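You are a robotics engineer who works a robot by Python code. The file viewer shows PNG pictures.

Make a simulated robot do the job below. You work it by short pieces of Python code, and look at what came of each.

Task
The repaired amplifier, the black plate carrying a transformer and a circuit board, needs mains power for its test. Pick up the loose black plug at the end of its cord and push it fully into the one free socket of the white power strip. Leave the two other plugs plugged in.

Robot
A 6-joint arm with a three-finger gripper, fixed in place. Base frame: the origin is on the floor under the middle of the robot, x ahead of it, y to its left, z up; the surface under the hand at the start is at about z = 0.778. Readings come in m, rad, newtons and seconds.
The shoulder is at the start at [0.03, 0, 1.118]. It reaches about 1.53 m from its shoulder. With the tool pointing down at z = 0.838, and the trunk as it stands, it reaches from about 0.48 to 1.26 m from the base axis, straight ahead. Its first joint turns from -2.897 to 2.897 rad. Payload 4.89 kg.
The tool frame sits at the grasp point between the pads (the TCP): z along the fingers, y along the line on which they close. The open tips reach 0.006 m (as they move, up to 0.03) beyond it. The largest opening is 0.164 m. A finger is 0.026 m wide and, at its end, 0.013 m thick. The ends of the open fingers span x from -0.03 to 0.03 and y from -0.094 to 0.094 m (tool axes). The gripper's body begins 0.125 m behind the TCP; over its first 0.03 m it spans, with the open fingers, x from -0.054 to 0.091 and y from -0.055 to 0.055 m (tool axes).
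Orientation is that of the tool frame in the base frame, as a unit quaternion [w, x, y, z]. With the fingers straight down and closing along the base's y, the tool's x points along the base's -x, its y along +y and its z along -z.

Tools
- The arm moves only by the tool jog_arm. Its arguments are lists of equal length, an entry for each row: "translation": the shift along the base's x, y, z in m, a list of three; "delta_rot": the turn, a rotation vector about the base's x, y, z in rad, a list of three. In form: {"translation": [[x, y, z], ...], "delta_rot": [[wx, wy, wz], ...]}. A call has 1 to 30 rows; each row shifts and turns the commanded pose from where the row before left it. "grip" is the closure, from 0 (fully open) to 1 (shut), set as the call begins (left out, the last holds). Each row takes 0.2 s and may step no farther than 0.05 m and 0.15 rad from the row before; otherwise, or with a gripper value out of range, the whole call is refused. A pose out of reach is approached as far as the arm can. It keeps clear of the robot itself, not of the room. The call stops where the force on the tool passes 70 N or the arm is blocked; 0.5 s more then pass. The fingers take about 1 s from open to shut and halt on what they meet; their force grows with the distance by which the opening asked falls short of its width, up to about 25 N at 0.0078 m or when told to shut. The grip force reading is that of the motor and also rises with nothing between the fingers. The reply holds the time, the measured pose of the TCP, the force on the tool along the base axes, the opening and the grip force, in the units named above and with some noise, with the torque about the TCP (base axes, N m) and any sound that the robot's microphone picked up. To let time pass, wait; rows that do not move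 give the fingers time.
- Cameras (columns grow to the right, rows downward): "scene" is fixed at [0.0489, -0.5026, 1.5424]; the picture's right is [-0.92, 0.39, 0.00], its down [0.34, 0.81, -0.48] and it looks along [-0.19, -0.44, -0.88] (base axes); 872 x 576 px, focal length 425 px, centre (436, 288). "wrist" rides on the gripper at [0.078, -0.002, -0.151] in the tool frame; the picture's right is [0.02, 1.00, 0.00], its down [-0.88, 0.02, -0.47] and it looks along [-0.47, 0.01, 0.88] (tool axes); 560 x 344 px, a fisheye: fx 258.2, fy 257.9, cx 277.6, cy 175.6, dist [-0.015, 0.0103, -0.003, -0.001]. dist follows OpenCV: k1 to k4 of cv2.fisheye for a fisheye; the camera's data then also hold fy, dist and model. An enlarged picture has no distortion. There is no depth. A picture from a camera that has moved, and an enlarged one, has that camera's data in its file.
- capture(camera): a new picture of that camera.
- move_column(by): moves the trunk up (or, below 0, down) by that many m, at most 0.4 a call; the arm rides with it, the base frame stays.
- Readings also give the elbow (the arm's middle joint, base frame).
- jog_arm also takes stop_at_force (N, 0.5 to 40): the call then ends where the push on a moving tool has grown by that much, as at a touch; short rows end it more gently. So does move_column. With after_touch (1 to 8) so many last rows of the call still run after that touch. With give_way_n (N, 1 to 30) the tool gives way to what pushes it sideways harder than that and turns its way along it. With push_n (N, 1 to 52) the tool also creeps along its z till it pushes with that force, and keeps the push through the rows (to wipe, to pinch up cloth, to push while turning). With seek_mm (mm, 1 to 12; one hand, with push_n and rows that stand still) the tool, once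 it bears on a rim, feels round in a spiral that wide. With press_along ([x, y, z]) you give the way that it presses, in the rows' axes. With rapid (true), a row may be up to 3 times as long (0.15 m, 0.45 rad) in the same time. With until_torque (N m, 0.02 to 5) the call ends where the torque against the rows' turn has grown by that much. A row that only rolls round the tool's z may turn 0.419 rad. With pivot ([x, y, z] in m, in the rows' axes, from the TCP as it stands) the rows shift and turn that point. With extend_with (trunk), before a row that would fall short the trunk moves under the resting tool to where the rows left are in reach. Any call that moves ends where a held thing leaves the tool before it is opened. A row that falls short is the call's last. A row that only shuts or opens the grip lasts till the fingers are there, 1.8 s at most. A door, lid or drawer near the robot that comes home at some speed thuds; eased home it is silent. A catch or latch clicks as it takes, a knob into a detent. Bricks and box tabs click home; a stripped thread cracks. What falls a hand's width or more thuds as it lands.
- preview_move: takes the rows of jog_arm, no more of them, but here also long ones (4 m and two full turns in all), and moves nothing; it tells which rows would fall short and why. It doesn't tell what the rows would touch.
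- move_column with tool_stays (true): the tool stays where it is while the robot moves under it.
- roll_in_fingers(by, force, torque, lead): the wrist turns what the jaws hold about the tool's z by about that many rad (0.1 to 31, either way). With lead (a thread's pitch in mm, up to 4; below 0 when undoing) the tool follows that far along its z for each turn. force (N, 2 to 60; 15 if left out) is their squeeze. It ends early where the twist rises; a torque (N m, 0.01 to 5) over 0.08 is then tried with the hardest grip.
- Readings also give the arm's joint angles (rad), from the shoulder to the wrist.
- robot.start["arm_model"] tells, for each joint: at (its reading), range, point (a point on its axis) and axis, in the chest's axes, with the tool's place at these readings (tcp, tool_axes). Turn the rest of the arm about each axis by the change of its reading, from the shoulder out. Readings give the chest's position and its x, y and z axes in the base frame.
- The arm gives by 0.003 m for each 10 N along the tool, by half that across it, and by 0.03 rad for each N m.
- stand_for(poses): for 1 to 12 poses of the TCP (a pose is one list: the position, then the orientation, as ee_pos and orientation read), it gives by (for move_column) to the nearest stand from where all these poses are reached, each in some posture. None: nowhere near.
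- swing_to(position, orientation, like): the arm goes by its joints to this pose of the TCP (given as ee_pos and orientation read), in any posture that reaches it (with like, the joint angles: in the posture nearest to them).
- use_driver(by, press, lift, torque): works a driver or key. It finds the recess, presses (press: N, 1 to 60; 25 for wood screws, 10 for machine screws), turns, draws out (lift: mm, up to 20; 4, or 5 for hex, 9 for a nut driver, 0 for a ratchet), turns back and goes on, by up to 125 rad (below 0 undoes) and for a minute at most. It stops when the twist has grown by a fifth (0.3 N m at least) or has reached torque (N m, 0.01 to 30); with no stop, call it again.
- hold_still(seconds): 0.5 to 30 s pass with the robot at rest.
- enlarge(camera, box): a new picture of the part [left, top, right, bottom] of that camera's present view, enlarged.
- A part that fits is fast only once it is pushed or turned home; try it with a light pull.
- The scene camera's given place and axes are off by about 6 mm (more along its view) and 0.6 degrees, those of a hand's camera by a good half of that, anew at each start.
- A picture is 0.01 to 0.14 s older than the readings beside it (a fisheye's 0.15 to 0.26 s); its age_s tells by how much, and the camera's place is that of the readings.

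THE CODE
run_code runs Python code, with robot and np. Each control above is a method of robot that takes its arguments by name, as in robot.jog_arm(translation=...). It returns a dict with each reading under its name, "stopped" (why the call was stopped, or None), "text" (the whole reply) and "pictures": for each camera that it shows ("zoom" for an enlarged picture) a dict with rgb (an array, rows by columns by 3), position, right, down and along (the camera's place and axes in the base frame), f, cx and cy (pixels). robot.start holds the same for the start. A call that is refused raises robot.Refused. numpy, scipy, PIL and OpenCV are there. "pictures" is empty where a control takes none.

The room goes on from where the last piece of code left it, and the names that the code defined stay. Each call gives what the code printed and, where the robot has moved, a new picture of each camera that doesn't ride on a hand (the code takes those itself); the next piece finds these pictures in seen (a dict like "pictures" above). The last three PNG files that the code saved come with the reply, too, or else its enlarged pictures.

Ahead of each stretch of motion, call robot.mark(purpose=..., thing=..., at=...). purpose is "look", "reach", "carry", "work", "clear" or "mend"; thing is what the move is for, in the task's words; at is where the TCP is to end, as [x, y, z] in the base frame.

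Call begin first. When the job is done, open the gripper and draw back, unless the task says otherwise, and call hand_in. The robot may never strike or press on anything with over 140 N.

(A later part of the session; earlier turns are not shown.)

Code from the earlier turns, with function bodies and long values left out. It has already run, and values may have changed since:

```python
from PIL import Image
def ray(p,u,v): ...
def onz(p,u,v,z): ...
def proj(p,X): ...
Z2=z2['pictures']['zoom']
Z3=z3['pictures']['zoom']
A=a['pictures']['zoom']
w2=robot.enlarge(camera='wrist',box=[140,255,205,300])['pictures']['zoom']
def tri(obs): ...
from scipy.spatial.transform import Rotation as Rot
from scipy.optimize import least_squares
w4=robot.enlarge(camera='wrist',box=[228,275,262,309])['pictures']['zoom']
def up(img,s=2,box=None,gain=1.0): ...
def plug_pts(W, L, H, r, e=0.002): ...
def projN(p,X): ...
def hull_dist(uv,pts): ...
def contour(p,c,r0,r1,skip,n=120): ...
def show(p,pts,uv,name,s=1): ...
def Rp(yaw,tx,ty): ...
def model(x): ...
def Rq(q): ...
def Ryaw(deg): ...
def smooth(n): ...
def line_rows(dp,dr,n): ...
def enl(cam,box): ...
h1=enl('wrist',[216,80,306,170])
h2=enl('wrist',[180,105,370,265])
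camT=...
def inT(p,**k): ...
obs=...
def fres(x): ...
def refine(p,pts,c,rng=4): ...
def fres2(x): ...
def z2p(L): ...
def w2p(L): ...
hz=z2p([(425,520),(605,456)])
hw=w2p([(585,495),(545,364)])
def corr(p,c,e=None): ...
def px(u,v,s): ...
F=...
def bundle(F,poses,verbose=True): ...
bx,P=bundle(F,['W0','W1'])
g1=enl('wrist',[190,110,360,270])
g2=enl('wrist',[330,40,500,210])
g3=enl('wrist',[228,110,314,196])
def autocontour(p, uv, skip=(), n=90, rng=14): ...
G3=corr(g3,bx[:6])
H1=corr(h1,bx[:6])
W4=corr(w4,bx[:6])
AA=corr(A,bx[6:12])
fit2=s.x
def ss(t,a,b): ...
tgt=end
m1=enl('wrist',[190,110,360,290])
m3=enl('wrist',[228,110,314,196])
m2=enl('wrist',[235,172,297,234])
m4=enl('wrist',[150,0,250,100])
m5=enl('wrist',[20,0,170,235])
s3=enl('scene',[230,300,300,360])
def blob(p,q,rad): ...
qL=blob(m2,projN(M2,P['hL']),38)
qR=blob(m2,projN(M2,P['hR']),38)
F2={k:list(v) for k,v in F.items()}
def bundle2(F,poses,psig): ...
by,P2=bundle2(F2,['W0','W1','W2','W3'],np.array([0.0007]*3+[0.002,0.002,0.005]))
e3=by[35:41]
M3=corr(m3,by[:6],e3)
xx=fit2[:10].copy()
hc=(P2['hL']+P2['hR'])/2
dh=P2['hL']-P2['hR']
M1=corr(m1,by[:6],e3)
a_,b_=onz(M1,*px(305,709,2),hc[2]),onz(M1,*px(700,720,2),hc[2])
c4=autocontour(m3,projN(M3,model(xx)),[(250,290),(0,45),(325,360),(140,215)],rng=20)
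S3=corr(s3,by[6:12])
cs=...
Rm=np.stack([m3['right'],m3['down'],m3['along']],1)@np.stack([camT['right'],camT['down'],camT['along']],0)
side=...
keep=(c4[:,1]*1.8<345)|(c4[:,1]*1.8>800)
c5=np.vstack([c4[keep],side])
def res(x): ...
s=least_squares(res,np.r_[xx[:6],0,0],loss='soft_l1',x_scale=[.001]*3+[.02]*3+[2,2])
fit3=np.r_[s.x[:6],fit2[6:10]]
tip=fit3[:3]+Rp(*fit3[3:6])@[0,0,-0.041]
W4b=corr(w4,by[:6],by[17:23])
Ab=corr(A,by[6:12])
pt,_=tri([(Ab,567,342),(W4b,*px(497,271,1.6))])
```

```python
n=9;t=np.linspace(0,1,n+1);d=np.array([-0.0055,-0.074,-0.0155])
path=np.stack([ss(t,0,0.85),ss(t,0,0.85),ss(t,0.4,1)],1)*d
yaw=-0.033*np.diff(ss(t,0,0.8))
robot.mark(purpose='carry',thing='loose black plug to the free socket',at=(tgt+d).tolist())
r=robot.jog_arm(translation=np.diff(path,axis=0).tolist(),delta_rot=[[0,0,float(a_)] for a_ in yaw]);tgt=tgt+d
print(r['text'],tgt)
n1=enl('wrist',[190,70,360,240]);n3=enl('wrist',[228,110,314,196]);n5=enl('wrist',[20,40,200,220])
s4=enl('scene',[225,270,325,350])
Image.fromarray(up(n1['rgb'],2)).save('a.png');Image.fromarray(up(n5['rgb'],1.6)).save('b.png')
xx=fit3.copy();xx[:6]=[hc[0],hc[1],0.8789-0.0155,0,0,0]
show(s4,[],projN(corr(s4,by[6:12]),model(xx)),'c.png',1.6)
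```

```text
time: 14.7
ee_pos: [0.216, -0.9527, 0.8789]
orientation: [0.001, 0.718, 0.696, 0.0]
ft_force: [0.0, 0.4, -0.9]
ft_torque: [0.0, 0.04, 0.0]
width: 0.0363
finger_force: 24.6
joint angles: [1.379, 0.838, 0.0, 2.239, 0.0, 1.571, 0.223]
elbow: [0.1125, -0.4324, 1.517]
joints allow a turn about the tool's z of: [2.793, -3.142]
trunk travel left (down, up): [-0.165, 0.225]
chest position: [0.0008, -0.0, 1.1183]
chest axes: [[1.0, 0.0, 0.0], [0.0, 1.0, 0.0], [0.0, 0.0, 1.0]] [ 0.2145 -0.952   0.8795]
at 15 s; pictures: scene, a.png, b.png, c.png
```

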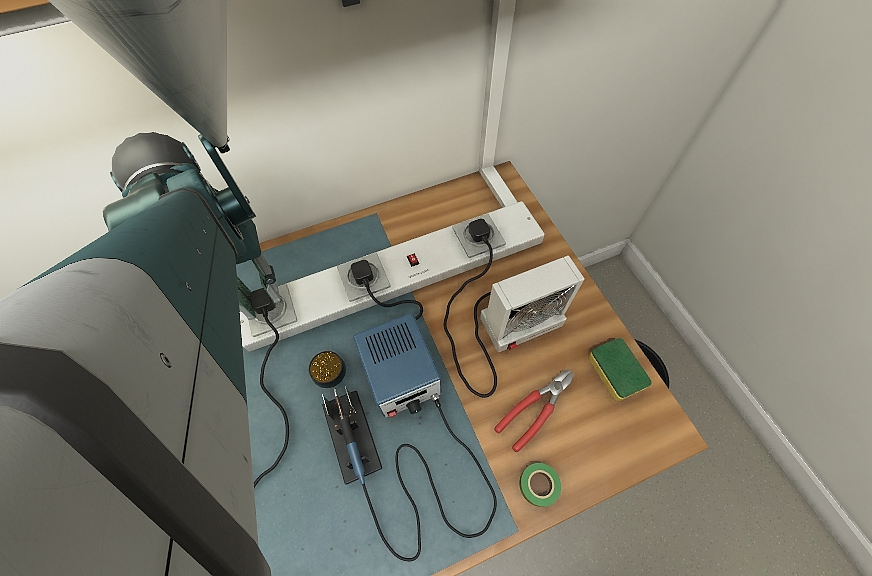

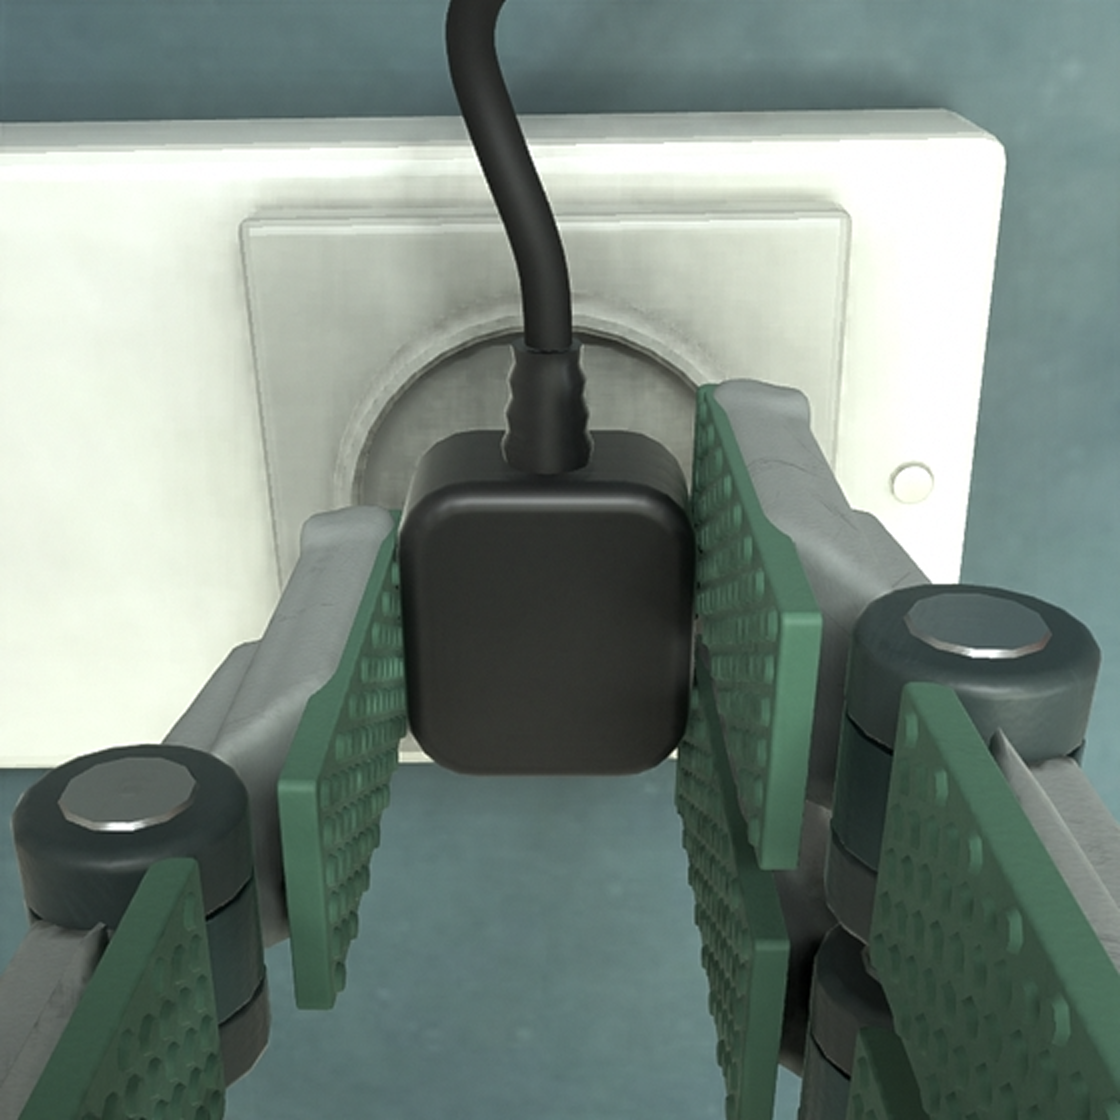

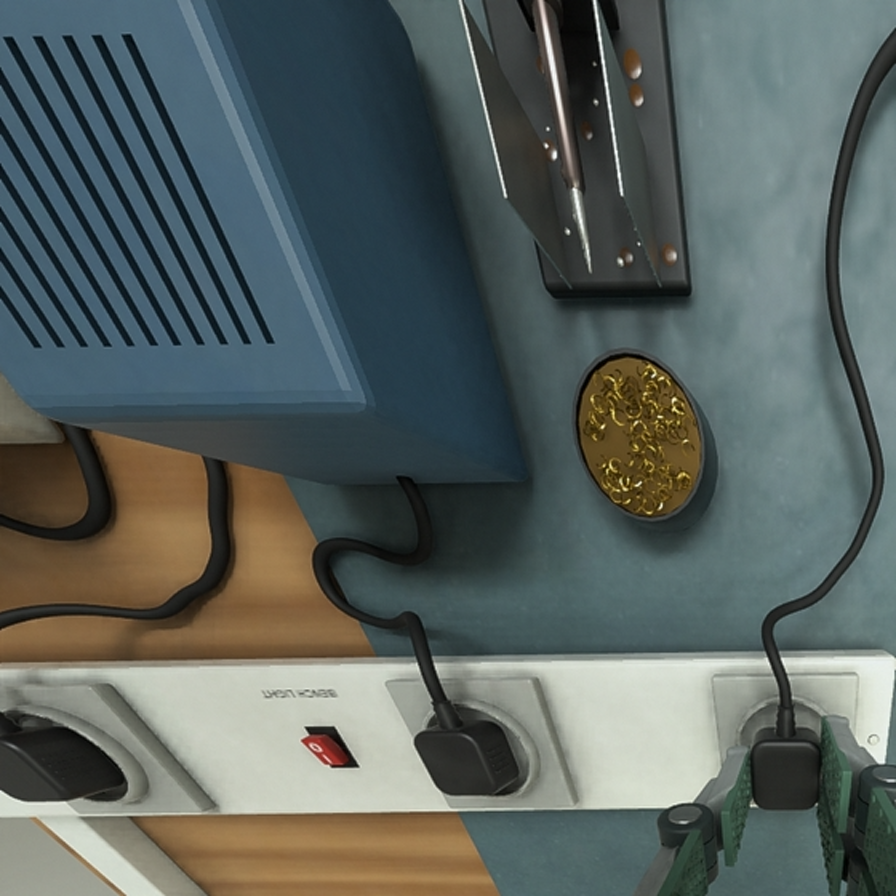

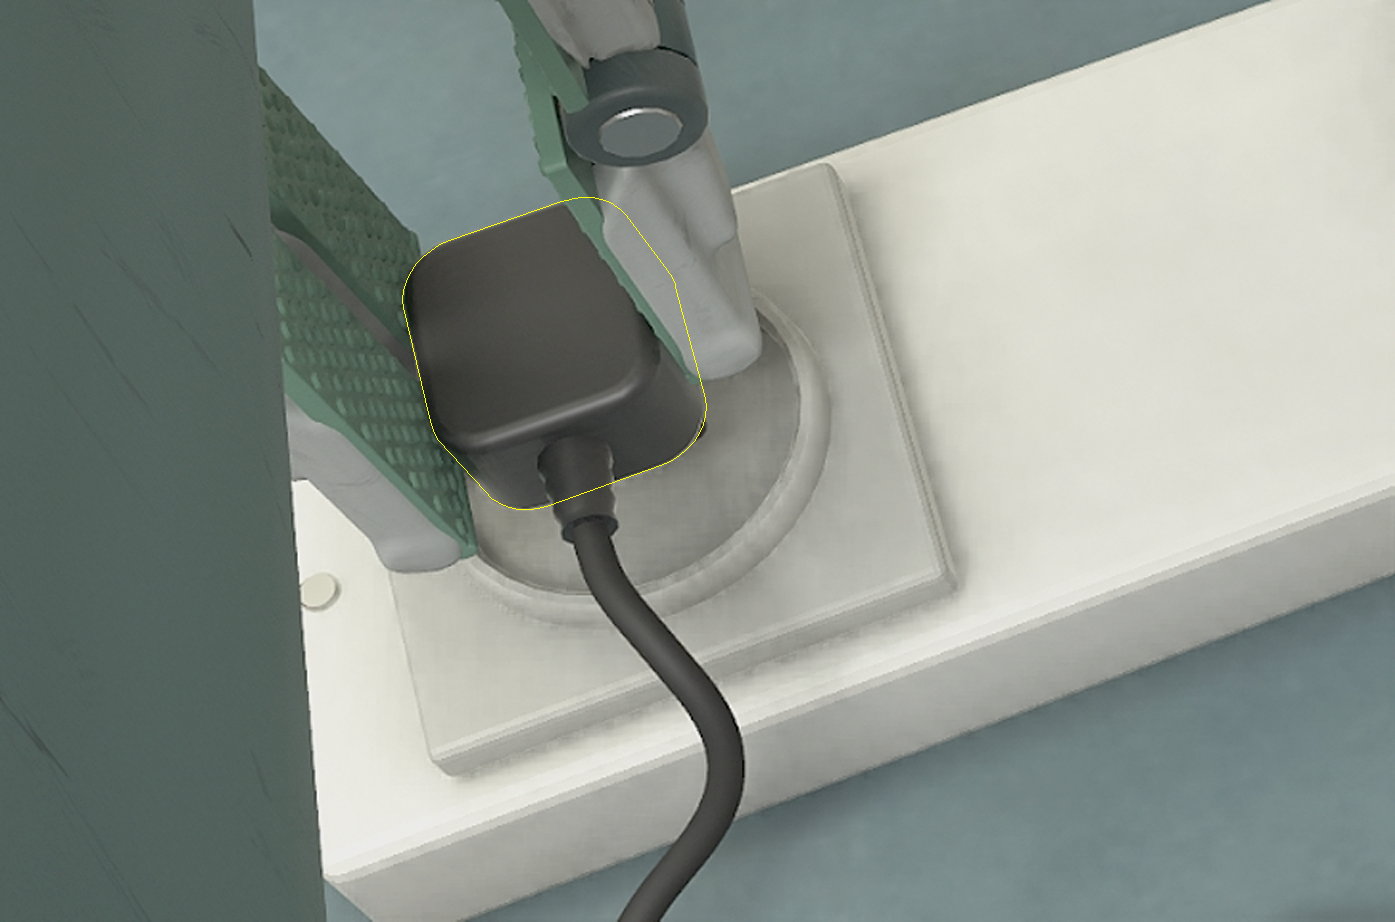

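```python
def camR(p): return np.stack([p['right'],p['down'],p['along']],1)
N1=corr(n1,by[:6],e3)
Rrel=camR(N1)@camR(M3).T
top=N1['position']+Rrel@(fit3[:3]-M3['position']);Rpl=Rrel@Rp(*fit3[3:6]);tip=top+Rpl@[0,0,-0.041]
print('top',top,'tip',tip,np.degrees(Rot.from_matrix(Rpl).as_rotvec()))
a_,b_=onz(N1,*px(240,224,2),hc[2]-0.0005),onz(N1,*px(850,213,2),hc[2]-0.0005)
print(a_,b_,(a_+b_)/2,np.linalg.norm(a_-b_),np.degrees(np.arctan2(*(b_-a_)[1::-1])))
Z2b=corr(Z2,by[6:12]);W2b=corr(w2,by[:6],by[17:23])
scr,_=tri([(Z2b,198.3,369.5),(W2b,*w2p([(706,720)])[0])]);print('screw',scr,_,onz(N1,*px(912,484,2),scr[2]))
ring=[px(*q,2) for q in [(352,498),(360,447),(385,400),(425,361),(470,338),(510,329),(590,330),(640,346),(690,380)]]
s=least_squares(lambda x:[np.linalg.norm(onz(N1,*q,hc[2]+0.006)[:2]-x[:2])-x[2] for q in ring],[hc[0],hc[1],0.028],x_scale=.001);print(s.x,s.fun)
print(abs(n3['rgb'].astype(float)-m3['rgb']).mean())
xx=np.r_[top,Rot.from_matrix(Rpl).as_euler('ZXY'),fit2[6:10]]
show(n1,ring,projN(N1,model(xx)),'a.png',2)
```

```text
top [ 0.216  -0.9503  0.8634] tip [ 0.216  -0.9502  0.8224] [0.18   0.0707 0.1155]
[ 0.174  -0.91    0.8176] [ 0.2563 -0.908   0.8176] [ 0.2151 -0.909   0.8176] 0.08232346964487393 1.3395488685881833
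screw [ 0.2704 -0.949   0.8099] [0.0002, 0.0002] [ 0.2707 -0.9493  0.8099]
[ 0.2155 -0.95    0.0284] [-0.0003  0.0001  0.0002  0.0002  0.     -0.0003 -0.0002  0.      0.0002]
20.13638924319728
at 15 s; pictures: a.png
```

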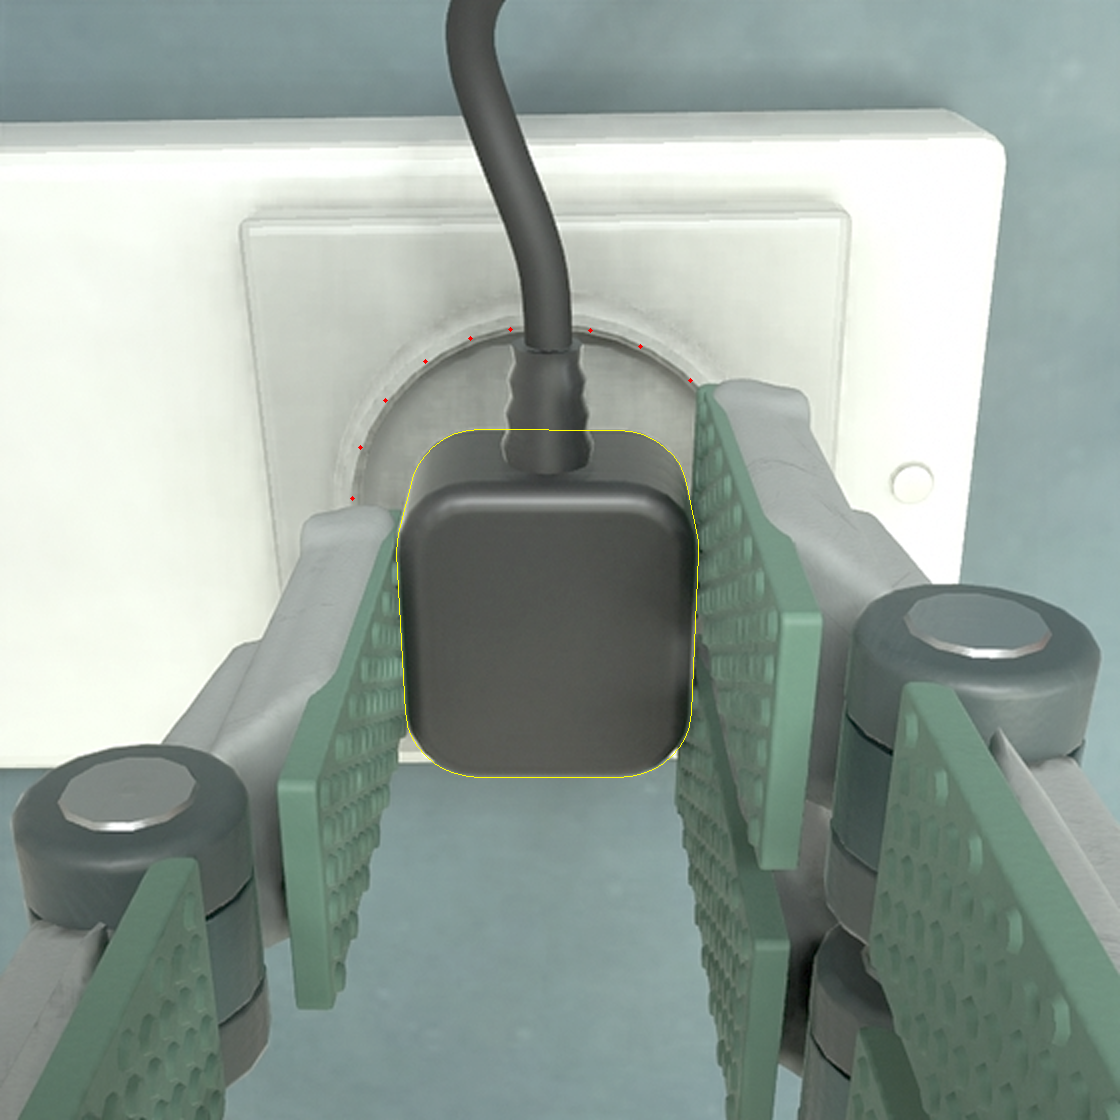

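```python
robot.mark(purpose='work',thing='push the plug into the free socket',at=[0.2145,-0.952,0.856])
T=[[0,0,-0.002]]*11;D=[[0,0,0.008]]*2+[[0,0,0]]*9
r=robot.jog_arm(translation=T,delta_rot=D,stop_at_force=10)
print(r['text'])
def look(ztop=None):
    a=enl('wrist',[190,70,360,240]);b=enl('scene',[225,270,325,350])
    N=corr(a,by[:6],e3);Rrel=camR(N)@camR(M3).T
    top=N['position']+Rrel@(fit3[:3]-M3['position']);Rpl=Rrel@Rp(*fit3[3:6]);print('top if no slip',top)
    show(a,[],projN(N,model(np.r_[top,Rot.from_matrix(Rpl).as_euler('ZXY'),fit2[6:10]])),'a.png',2)
    show(b,[],projN(corr(b,by[6:12]),model(np.r_[hc[0],hc[1],hc[2]+0.0224,0,0,0,fit2[6:10]])),'b.png',1.6)
    return a,b
o1,o2=look()
```

```text
time: 17.5
ee_pos: [0.2136, -0.9528, 0.8616]
orientation: [0.0, 0.712, 0.702, -0.001]
ft_force: [-0.3, -0.2, -0.6]
ft_torque: [0.04, -0.01, 0.04]
width: 0.0363
finger_force: 24.9
joint angles: [1.381, 0.855, 0.0, 2.26, 0.0, 1.569, 0.204]
elbow: [0.114, -0.4391, 1.5082]
joints allow a turn about the tool's z of: [2.793, -3.142]
trunk travel left (down, up): [-0.165, 0.225]
chest position: [0.0008, 0.0001, 1.1183]
chest axes: [[1.0, 0.0, 0.0], [0.0, 1.0, 0.0], [0.0, 0.0, 1.0]]
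stopped in row 11: the force on the tool changed by as much as was asked; the commanded pose now lies on the row's line, as far along as the tool got
top if no slip [ 0.2159 -0.9505  0.8471]
at 18 s; pictures: scene, a.png, b.png
```

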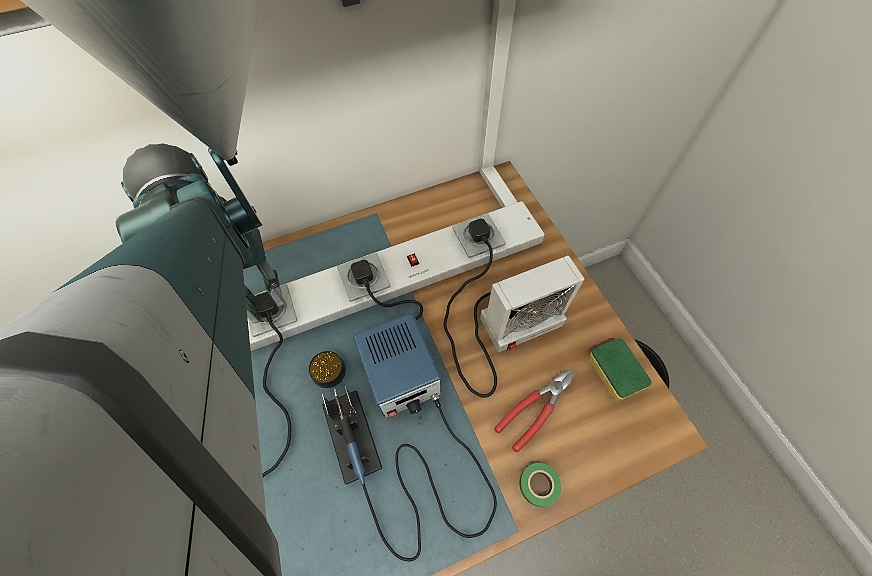

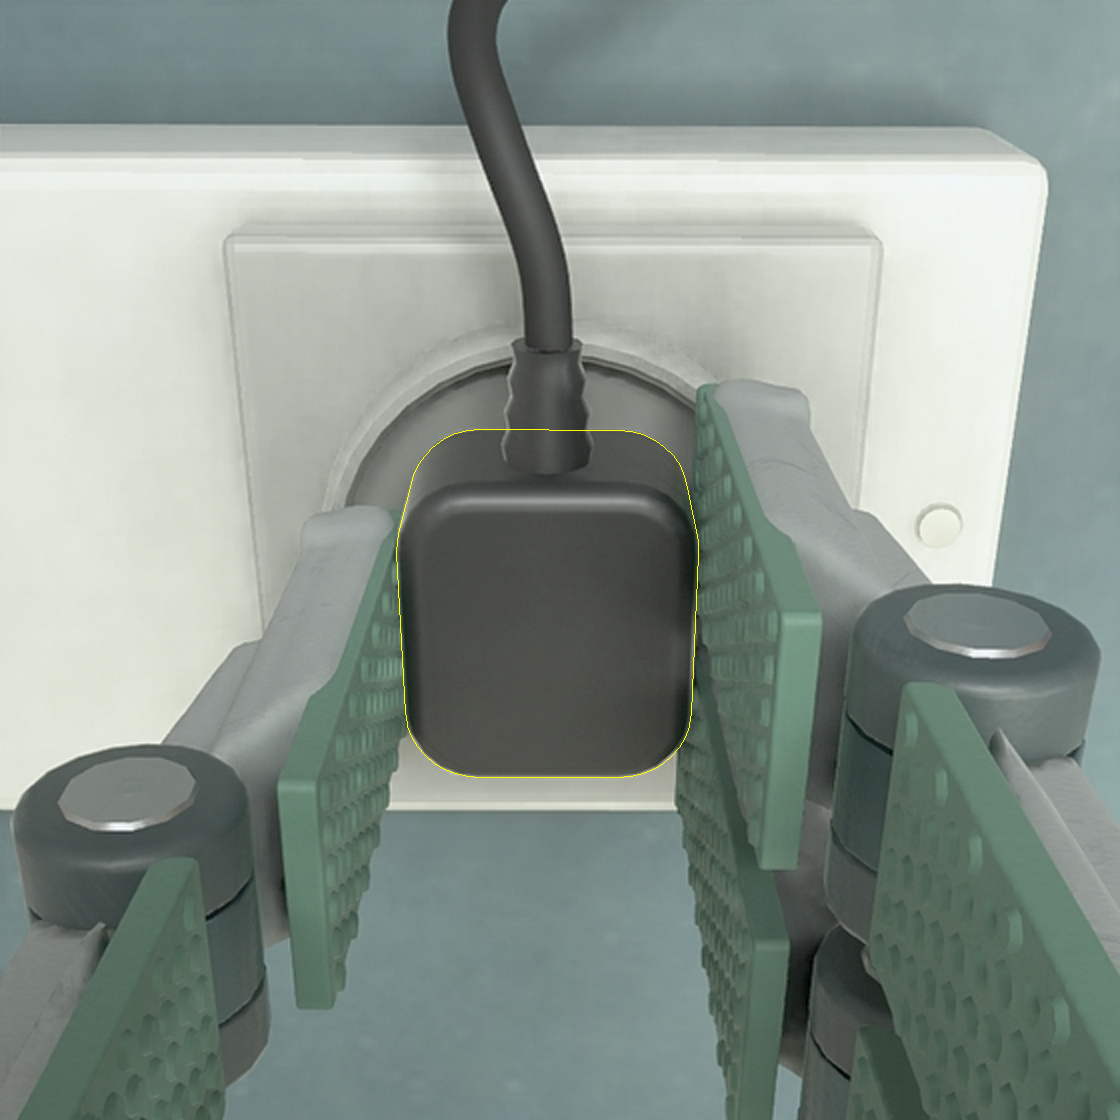

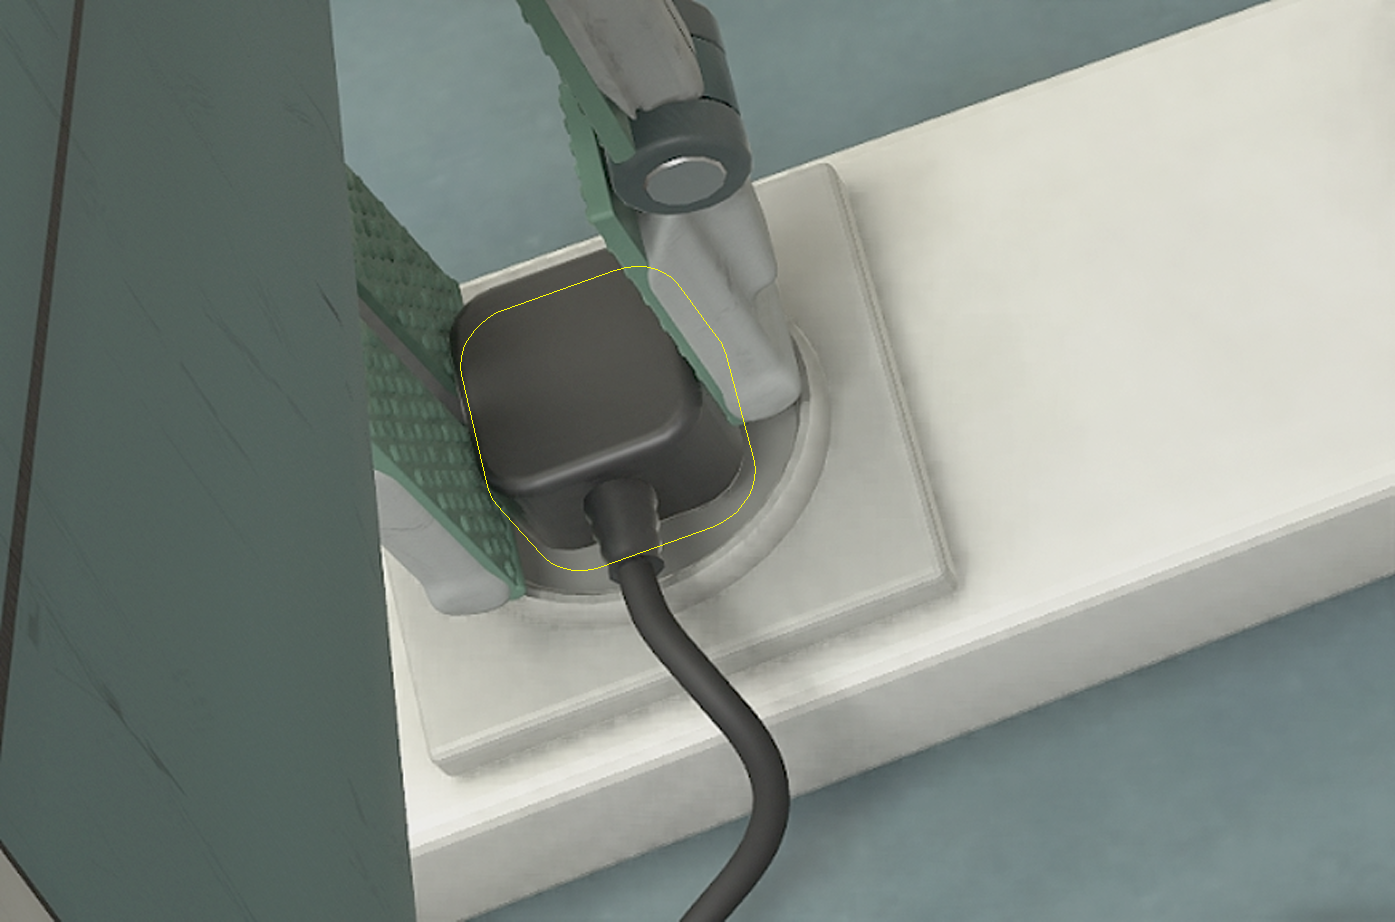

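```python
robot.mark(purpose='work',thing='push the plug fully into the free socket',at=[0.2145,-0.952,0.856])
r=robot.jog_arm(translation=[[0,0,0]]*5,delta_rot=[[0,0,0]]*5,push_n=32)
print(r['text'])
o1,o2=look()
```

```text
time: 18.8
ee_pos: [0.2147, -0.951, 0.8563]
orientation: [0.002, 0.711, 0.703, -0.002]
ft_force: [0.9, -2.5, 26.0]
mean force: [0.32, -1.61, 17.37]
ft_torque: [-0.12, -0.04, 0.09]
width: 0.0363
finger_force: 24.6
joint angles: [1.381, 0.862, 0.0, 2.269, 0.0, 1.567, 0.204]
elbow: [0.1144, -0.4416, 1.5041]
joints allow a turn about the tool's z of: [2.793, -3.142]
trunk travel left (down, up): [-0.165, 0.225]
chest position: [-0.0004, 0.0004, 1.1178]
chest axes: [[1.0, 0.0, 0.0002], [0.0, 1.0, -0.001], [-0.0002, 0.001, 1.0]]
heard: snap
top if no slip [ 0.2154 -0.9501  0.8407]
at 19 s; pictures: scene, a.png, b.png
```

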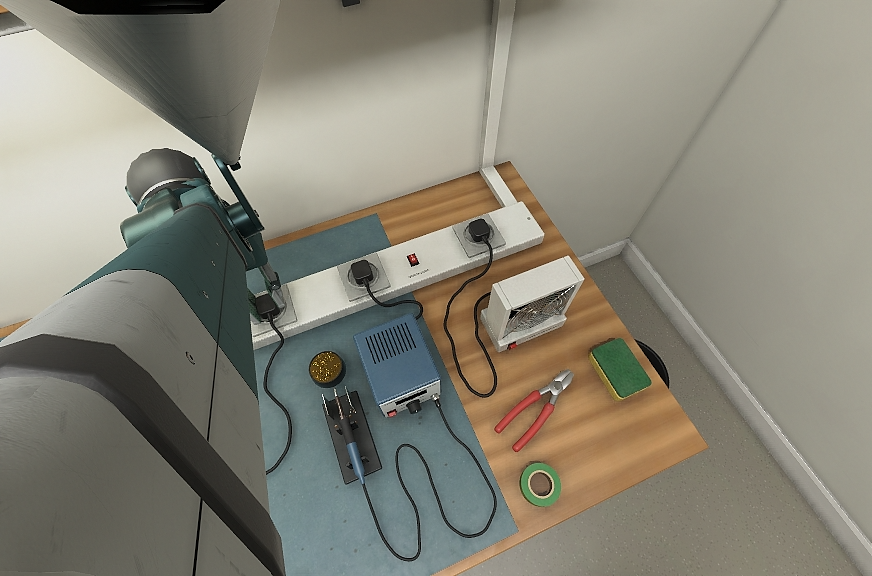

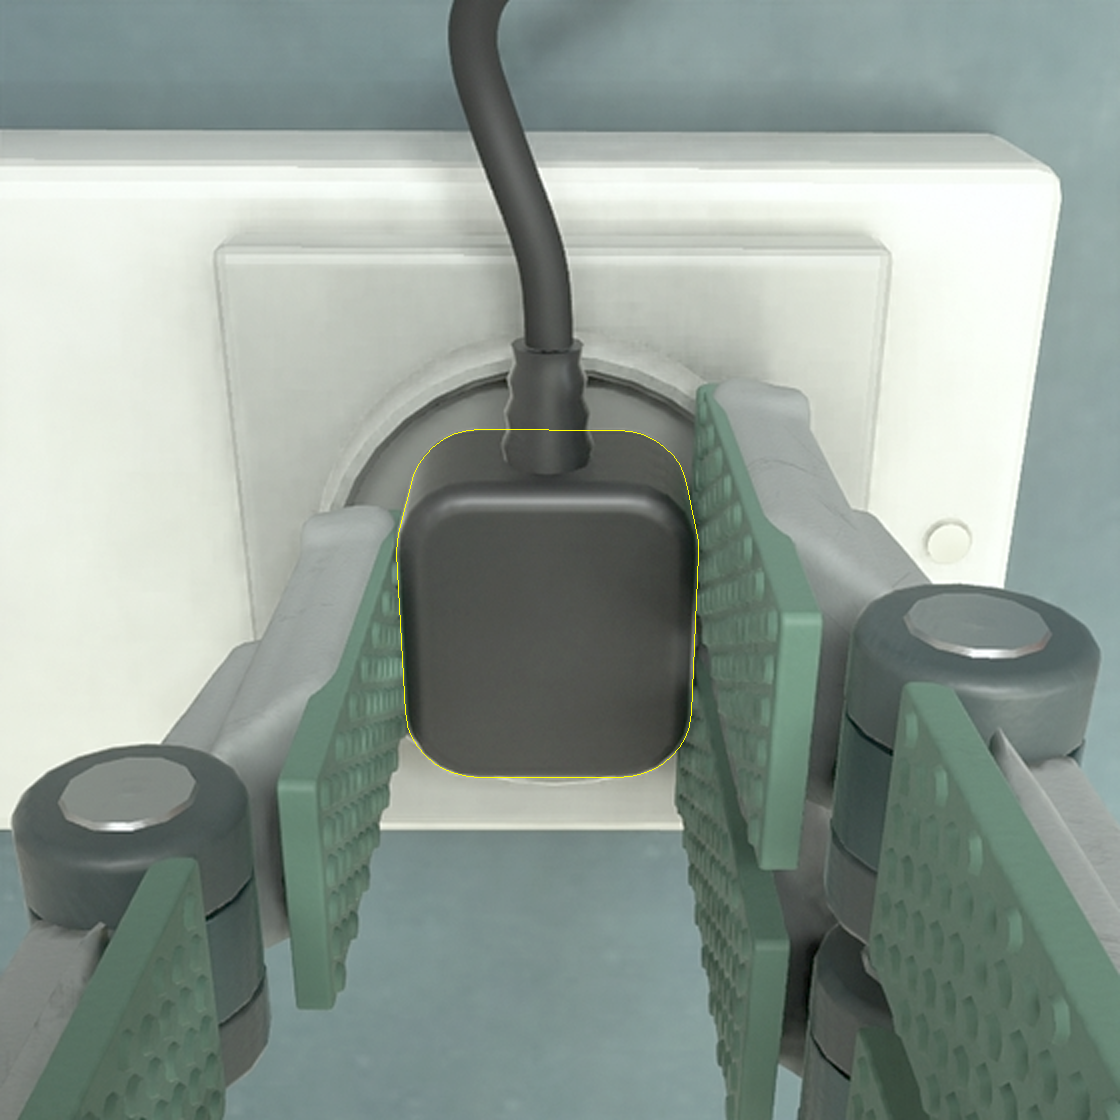

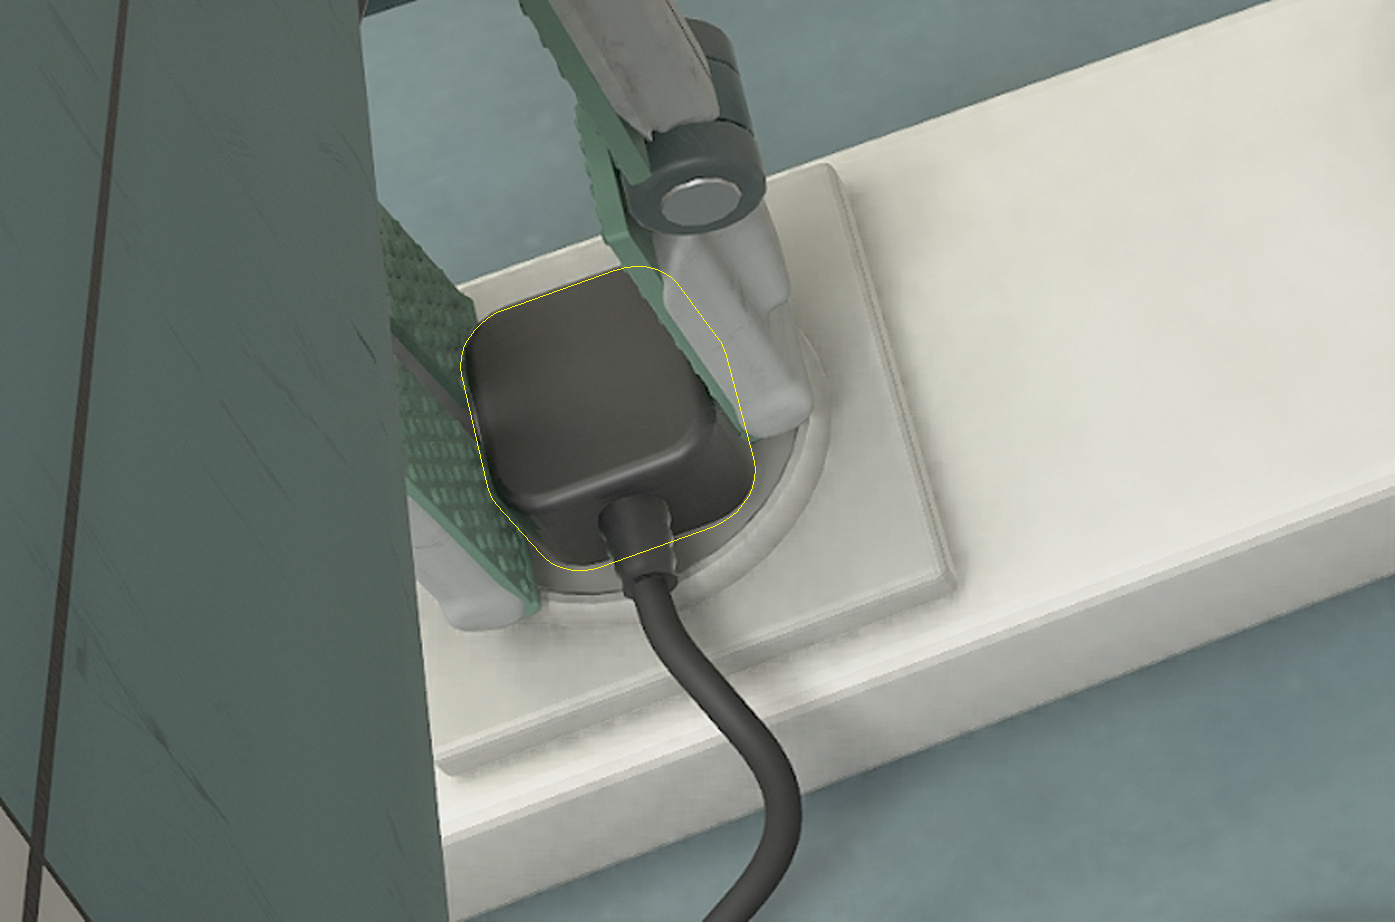

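```python
Z3b=corr(Z3,by[6:12]);O2=corr(o2,by[6:12])
cN=onz(Z3b,485,126,hc[2]-0.0005),onz(Z3b,287,472,hc[2]-0.0005),onz(Z3b,198,225,hc[2]-0.0005),onz(Z3b,581,364,hc[2]-0.0005)
cO=onz(Z2b,521,100,hc[2]-0.0005),onz(Z2b,271,476,hc[2]-0.0005),onz(Z2b,210,207,hc[2]-0.0005),onz(Z2b,590,357,hc[2]-0.0005)
ncen=hc+np.mean(cN,0)-np.mean(cO,0);print(ncen)
def fith(p,pc,cen,skip):
    mk=lambda h:model(np.r_[cen[0],cen[1],cen[2]+h,0,0,0,fit2[6:10]])
    c=autocontour(p,projN(pc,mk(0.0224)),skip,rng=7)
    s=least_squares(lambda x:hull_dist(projN(pc,mk(x[0])),c),[0.0224],x_scale=.001,loss='soft_l1');return s.x[0],c,projN(pc,mk(s.x[0]))
hN,c_,uv=fith(Z3,Z3b,ncen,[(55,95)]);show(Z3,c_,uv,'a.png',1.4)
hO,c_,uv=fith(o2,O2,hc,[(55,95),(125,230),(275,360),(0,12)]);show(o2,c_,uv,'b.png',1.4)
print('neighbour',hN,'ours',hO)
```

```text
[ 0.0311 -0.9487  0.8181]
neighbour 0.024309398428266633 ours 0.023370170969048535
at 19 s; pictures: a.png, b.png
```

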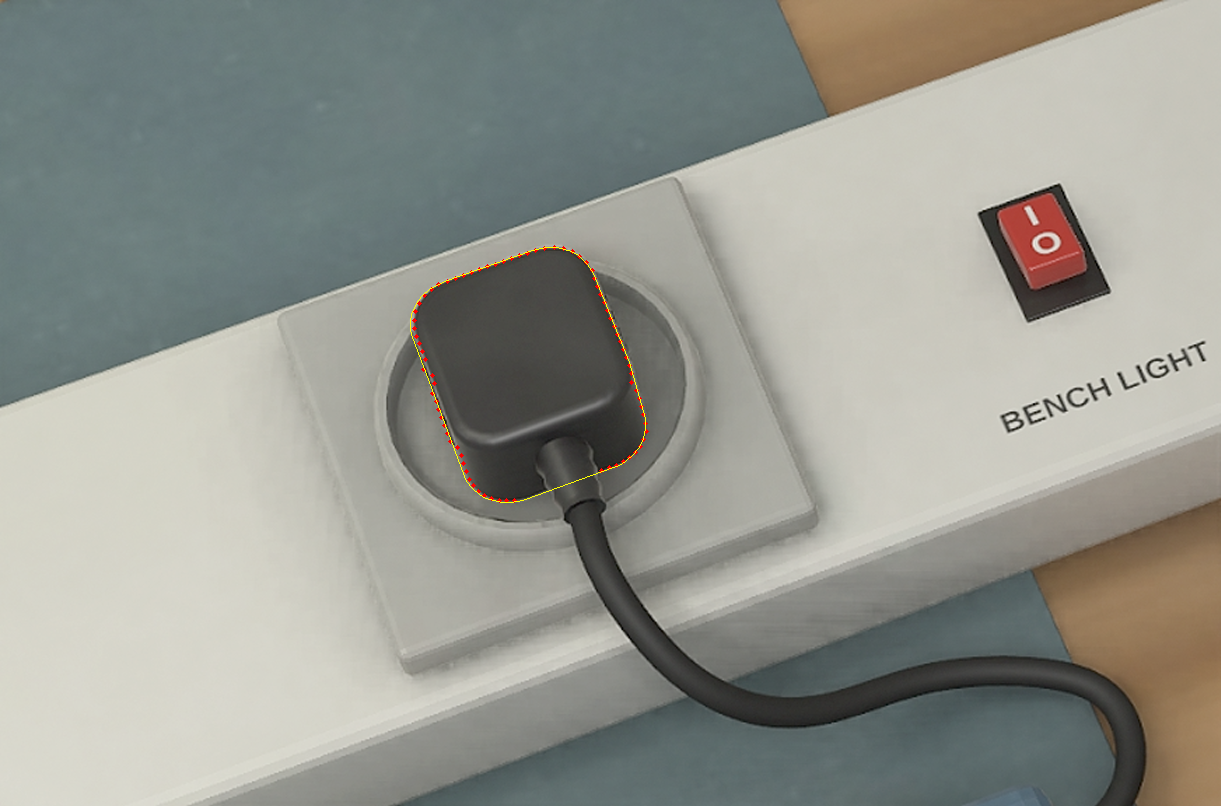

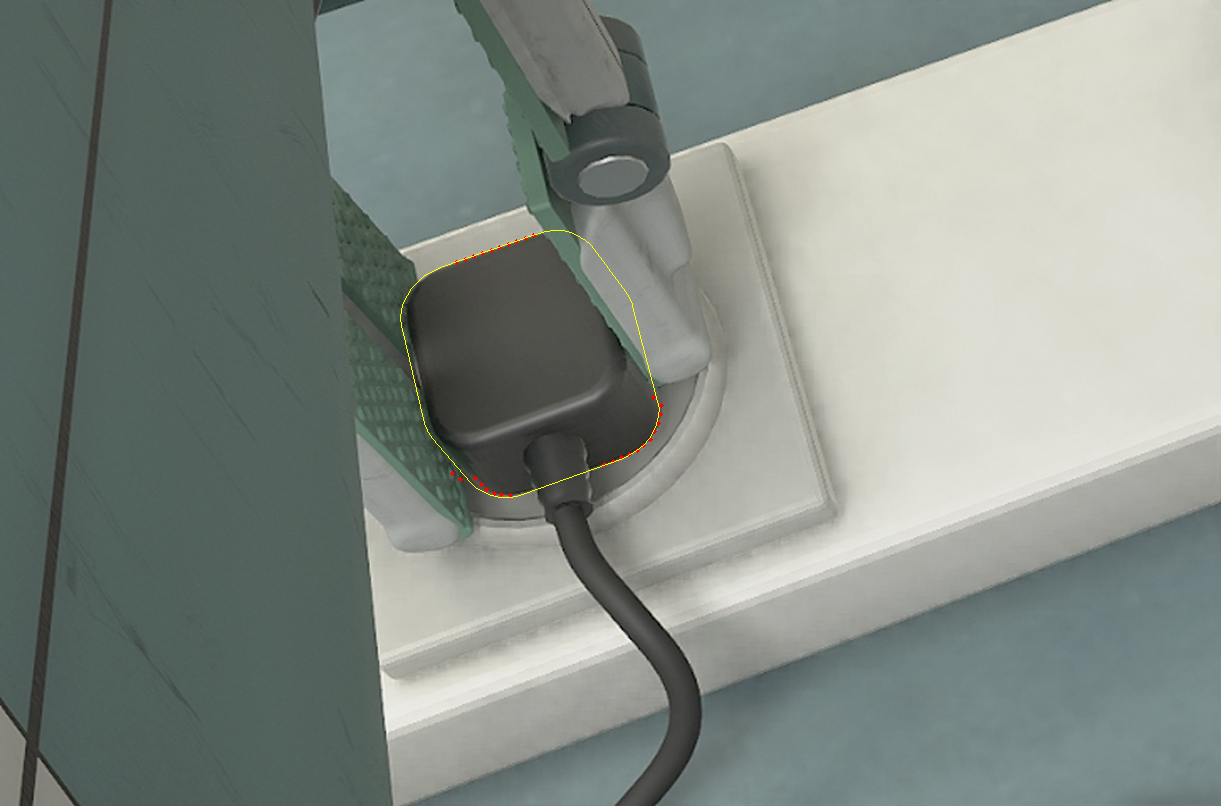

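```python
robot.mark(purpose='work',thing='light pull to check the plug holds',at=[0.2145,-0.951,0.8565])
r=robot.jog_arm(translation=[[0,0,0.0015]],delta_rot=[[0,0,0]])
f=r['ft_force'][2];print(r['ee_pos'],r['ft_force'])
for i in range(3):
    if f<-2.5:break
    dz=min(0.008,(f+4)*0.0003*(0.9 if f>8 else 1))
    r=robot.jog_arm(translation=[[0,0,dz/2]]*2,delta_rot=[[0,0,0]]*2);f=r['ft_force'][2];print(dz,r['ee_pos'],r['ft_force'],r.get('heard'))
print(r['text'])
o1,o2=look()
print(fith(o2,corr(o2,by[6:12]),hc,[(55,95),(125,230),(275,360),(0,12)])[0])
```

```text
[0.2147, -0.951, 0.8563] [0.8, -2.7, 23.9]
0.007532999999999999 [0.2147, -0.951, 0.8563] [0.0, -0.7, 0.3] None
0.00129 [0.2147, -0.951, 0.8563] [-1.2, -3.4, -0.7] None
0.0009899999999999998 [0.2146, -0.951, 0.8563] [3.2, -1.2, -4.2] None
time: 21.1
ee_pos: [0.2146, -0.951, 0.8563]
orientation: [0.002, 0.711, 0.703, -0.002]
ft_force: [3.2, -1.2, -4.2]
ft_torque: [-0.13, -0.03, 0.04]
width: 0.0363
finger_force: 24.4
joint angles: [1.381, 0.859, 0.0, 2.269, 0.0, 1.566, 0.204]
elbow: [0.1174, -0.439, 1.5058]
joints allow a turn about the tool's z of: [2.793, -3.142]
trunk travel left (down, up): [-0.165, 0.225]
chest position: [0.0001, -0.0001, 1.1181]
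chest axes: [[1.0, 0.0, -0.0001], [0.0, 1.0, 0.0002], [0.0001, -0.0002, 1.0]]
top if no slip [ 0.2154 -0.9501  0.8408]
0.023323692435238016
at 21 s; pictures: scene, a.png, b.png
```

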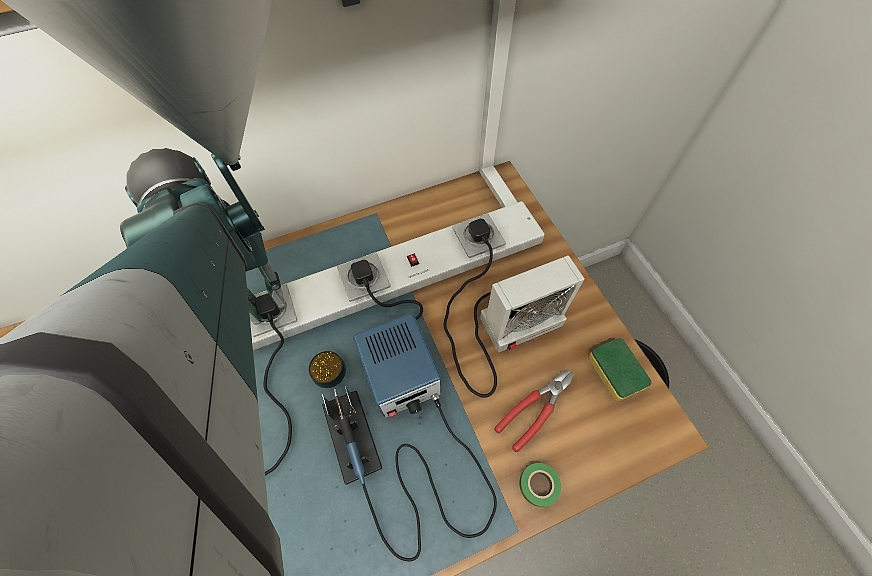

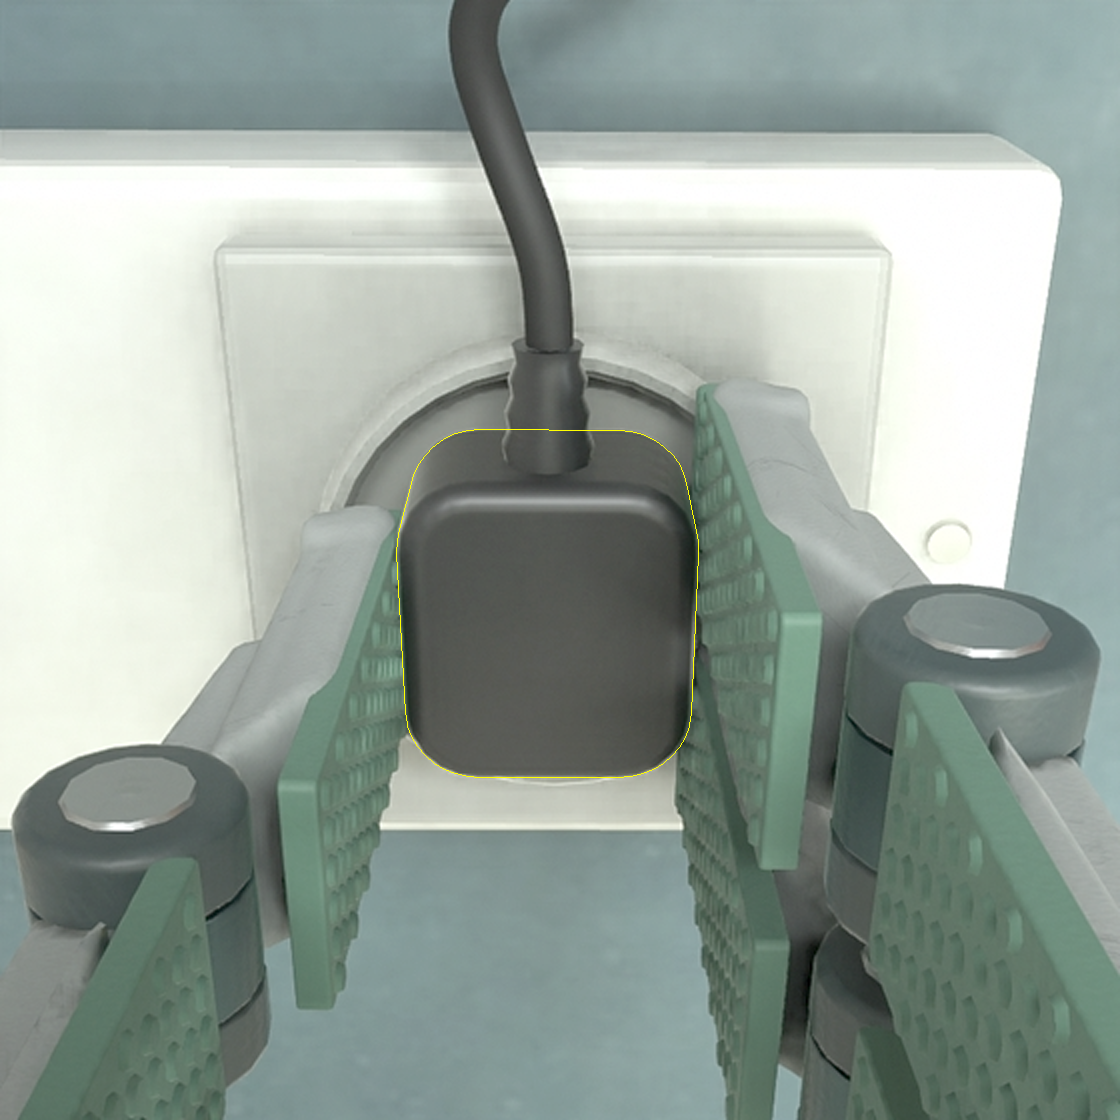

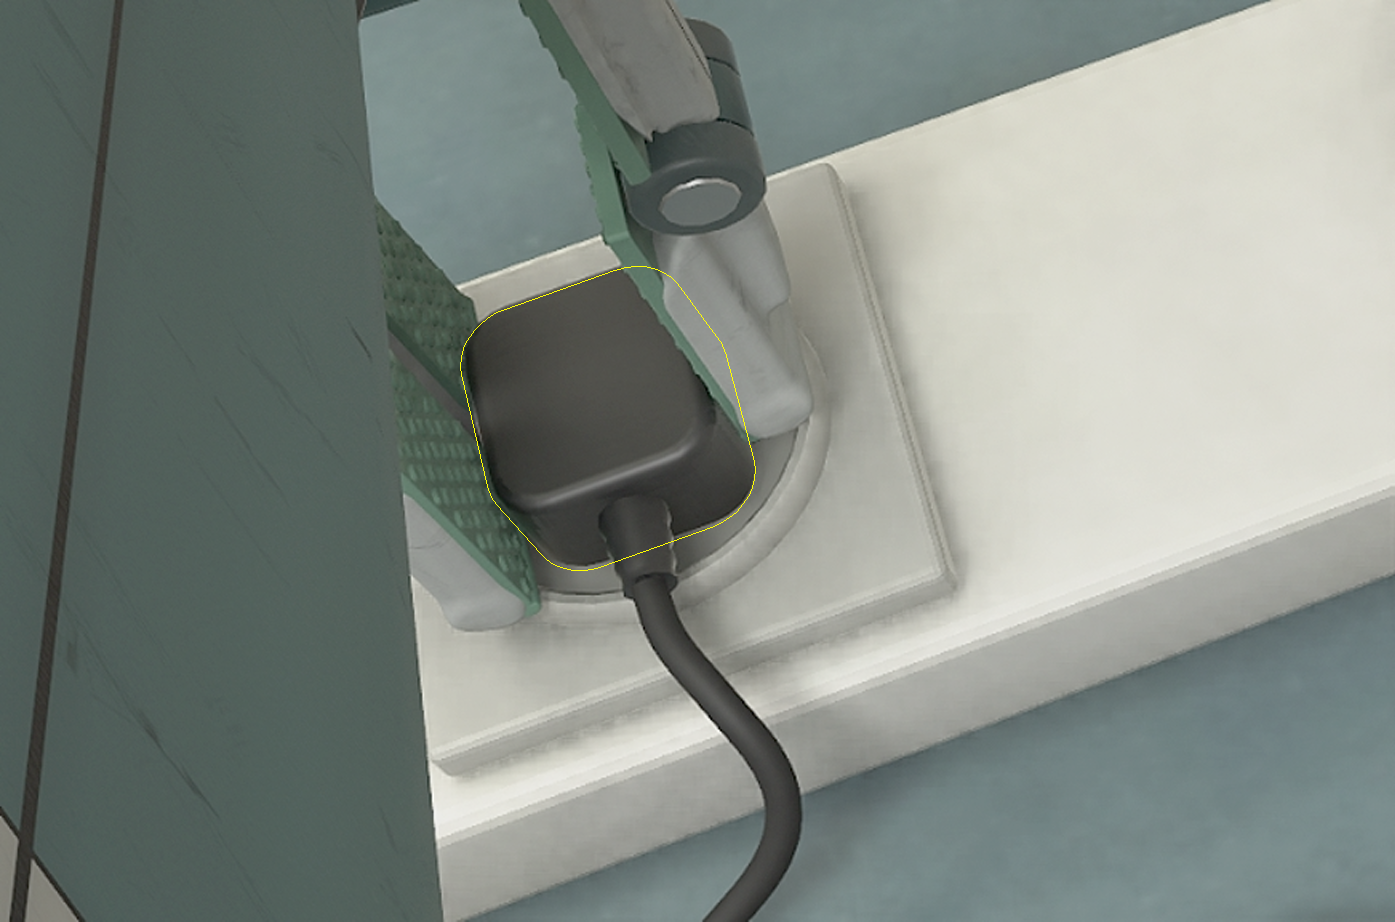

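```python
robot.mark(purpose='clear',thing='plugged-in black plug',at=[0.2145,-0.79,0.945])
r=robot.jog_arm(translation=[[0,0,0]],delta_rot=[[0,0,0]],grip=0.55);print(r['width'])
assert r['width']>0.05
n=10;t=np.linspace(0,1,n+1)
path=np.stack([0*t,0.16*ss(t,0.25,1),0.05*ss(t,0,0.4)+0.038*ss(t,0.3,1)],1)
r=robot.jog_arm(translation=np.diff(path,axis=0).tolist(),delta_rot=[[0,0,0]]*n,grip=0.0)
print(r['text'])
f0=robot.capture(camera='wrist')['pictures']['wrist'];f1=enl('scene',[225,270,325,350]);f2=enl('wrist',[200,180,350,320])
Image.fromarray(up(f0['rgb'],2)).save('a.png');Image.fromarray(up(f2['rgb'],1.6)).save('c.png')
h_,c_,uv=fith(f1,corr(f1,by[6:12]),hc,[(55,95)]);print(h_);show(f1,[],uv,'b.png',1.3)
```

```text
0.0734
time: 24.8
ee_pos: [0.2127, -0.7927, 0.9452]
orientation: [0.003, 0.711, 0.703, -0.002]
ft_force: [-0.2, 0.8, -0.5]
ft_torque: [-0.04, -0.02, 0.01]
width: 0.1641
finger_force: 0.1
joint angles: [1.344, 0.56, 0.0, 2.334, 0.0, 1.564, 0.239]
elbow: [0.1028, -0.3058, 1.6204]
joints allow a turn about the tool's z of: [2.618, -3.142]
trunk travel left (down, up): [-0.165, 0.225]
chest position: [0.0, 0.0, 1.1181]
chest axes: [[1.0, 0.0, 0.0], [0.0, 1.0, 0.0001], [0.0, -0.0001, 1.0]]
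0.023089887284156486
at 25 s; pictures: scene, a.png, c.png, b.png
```

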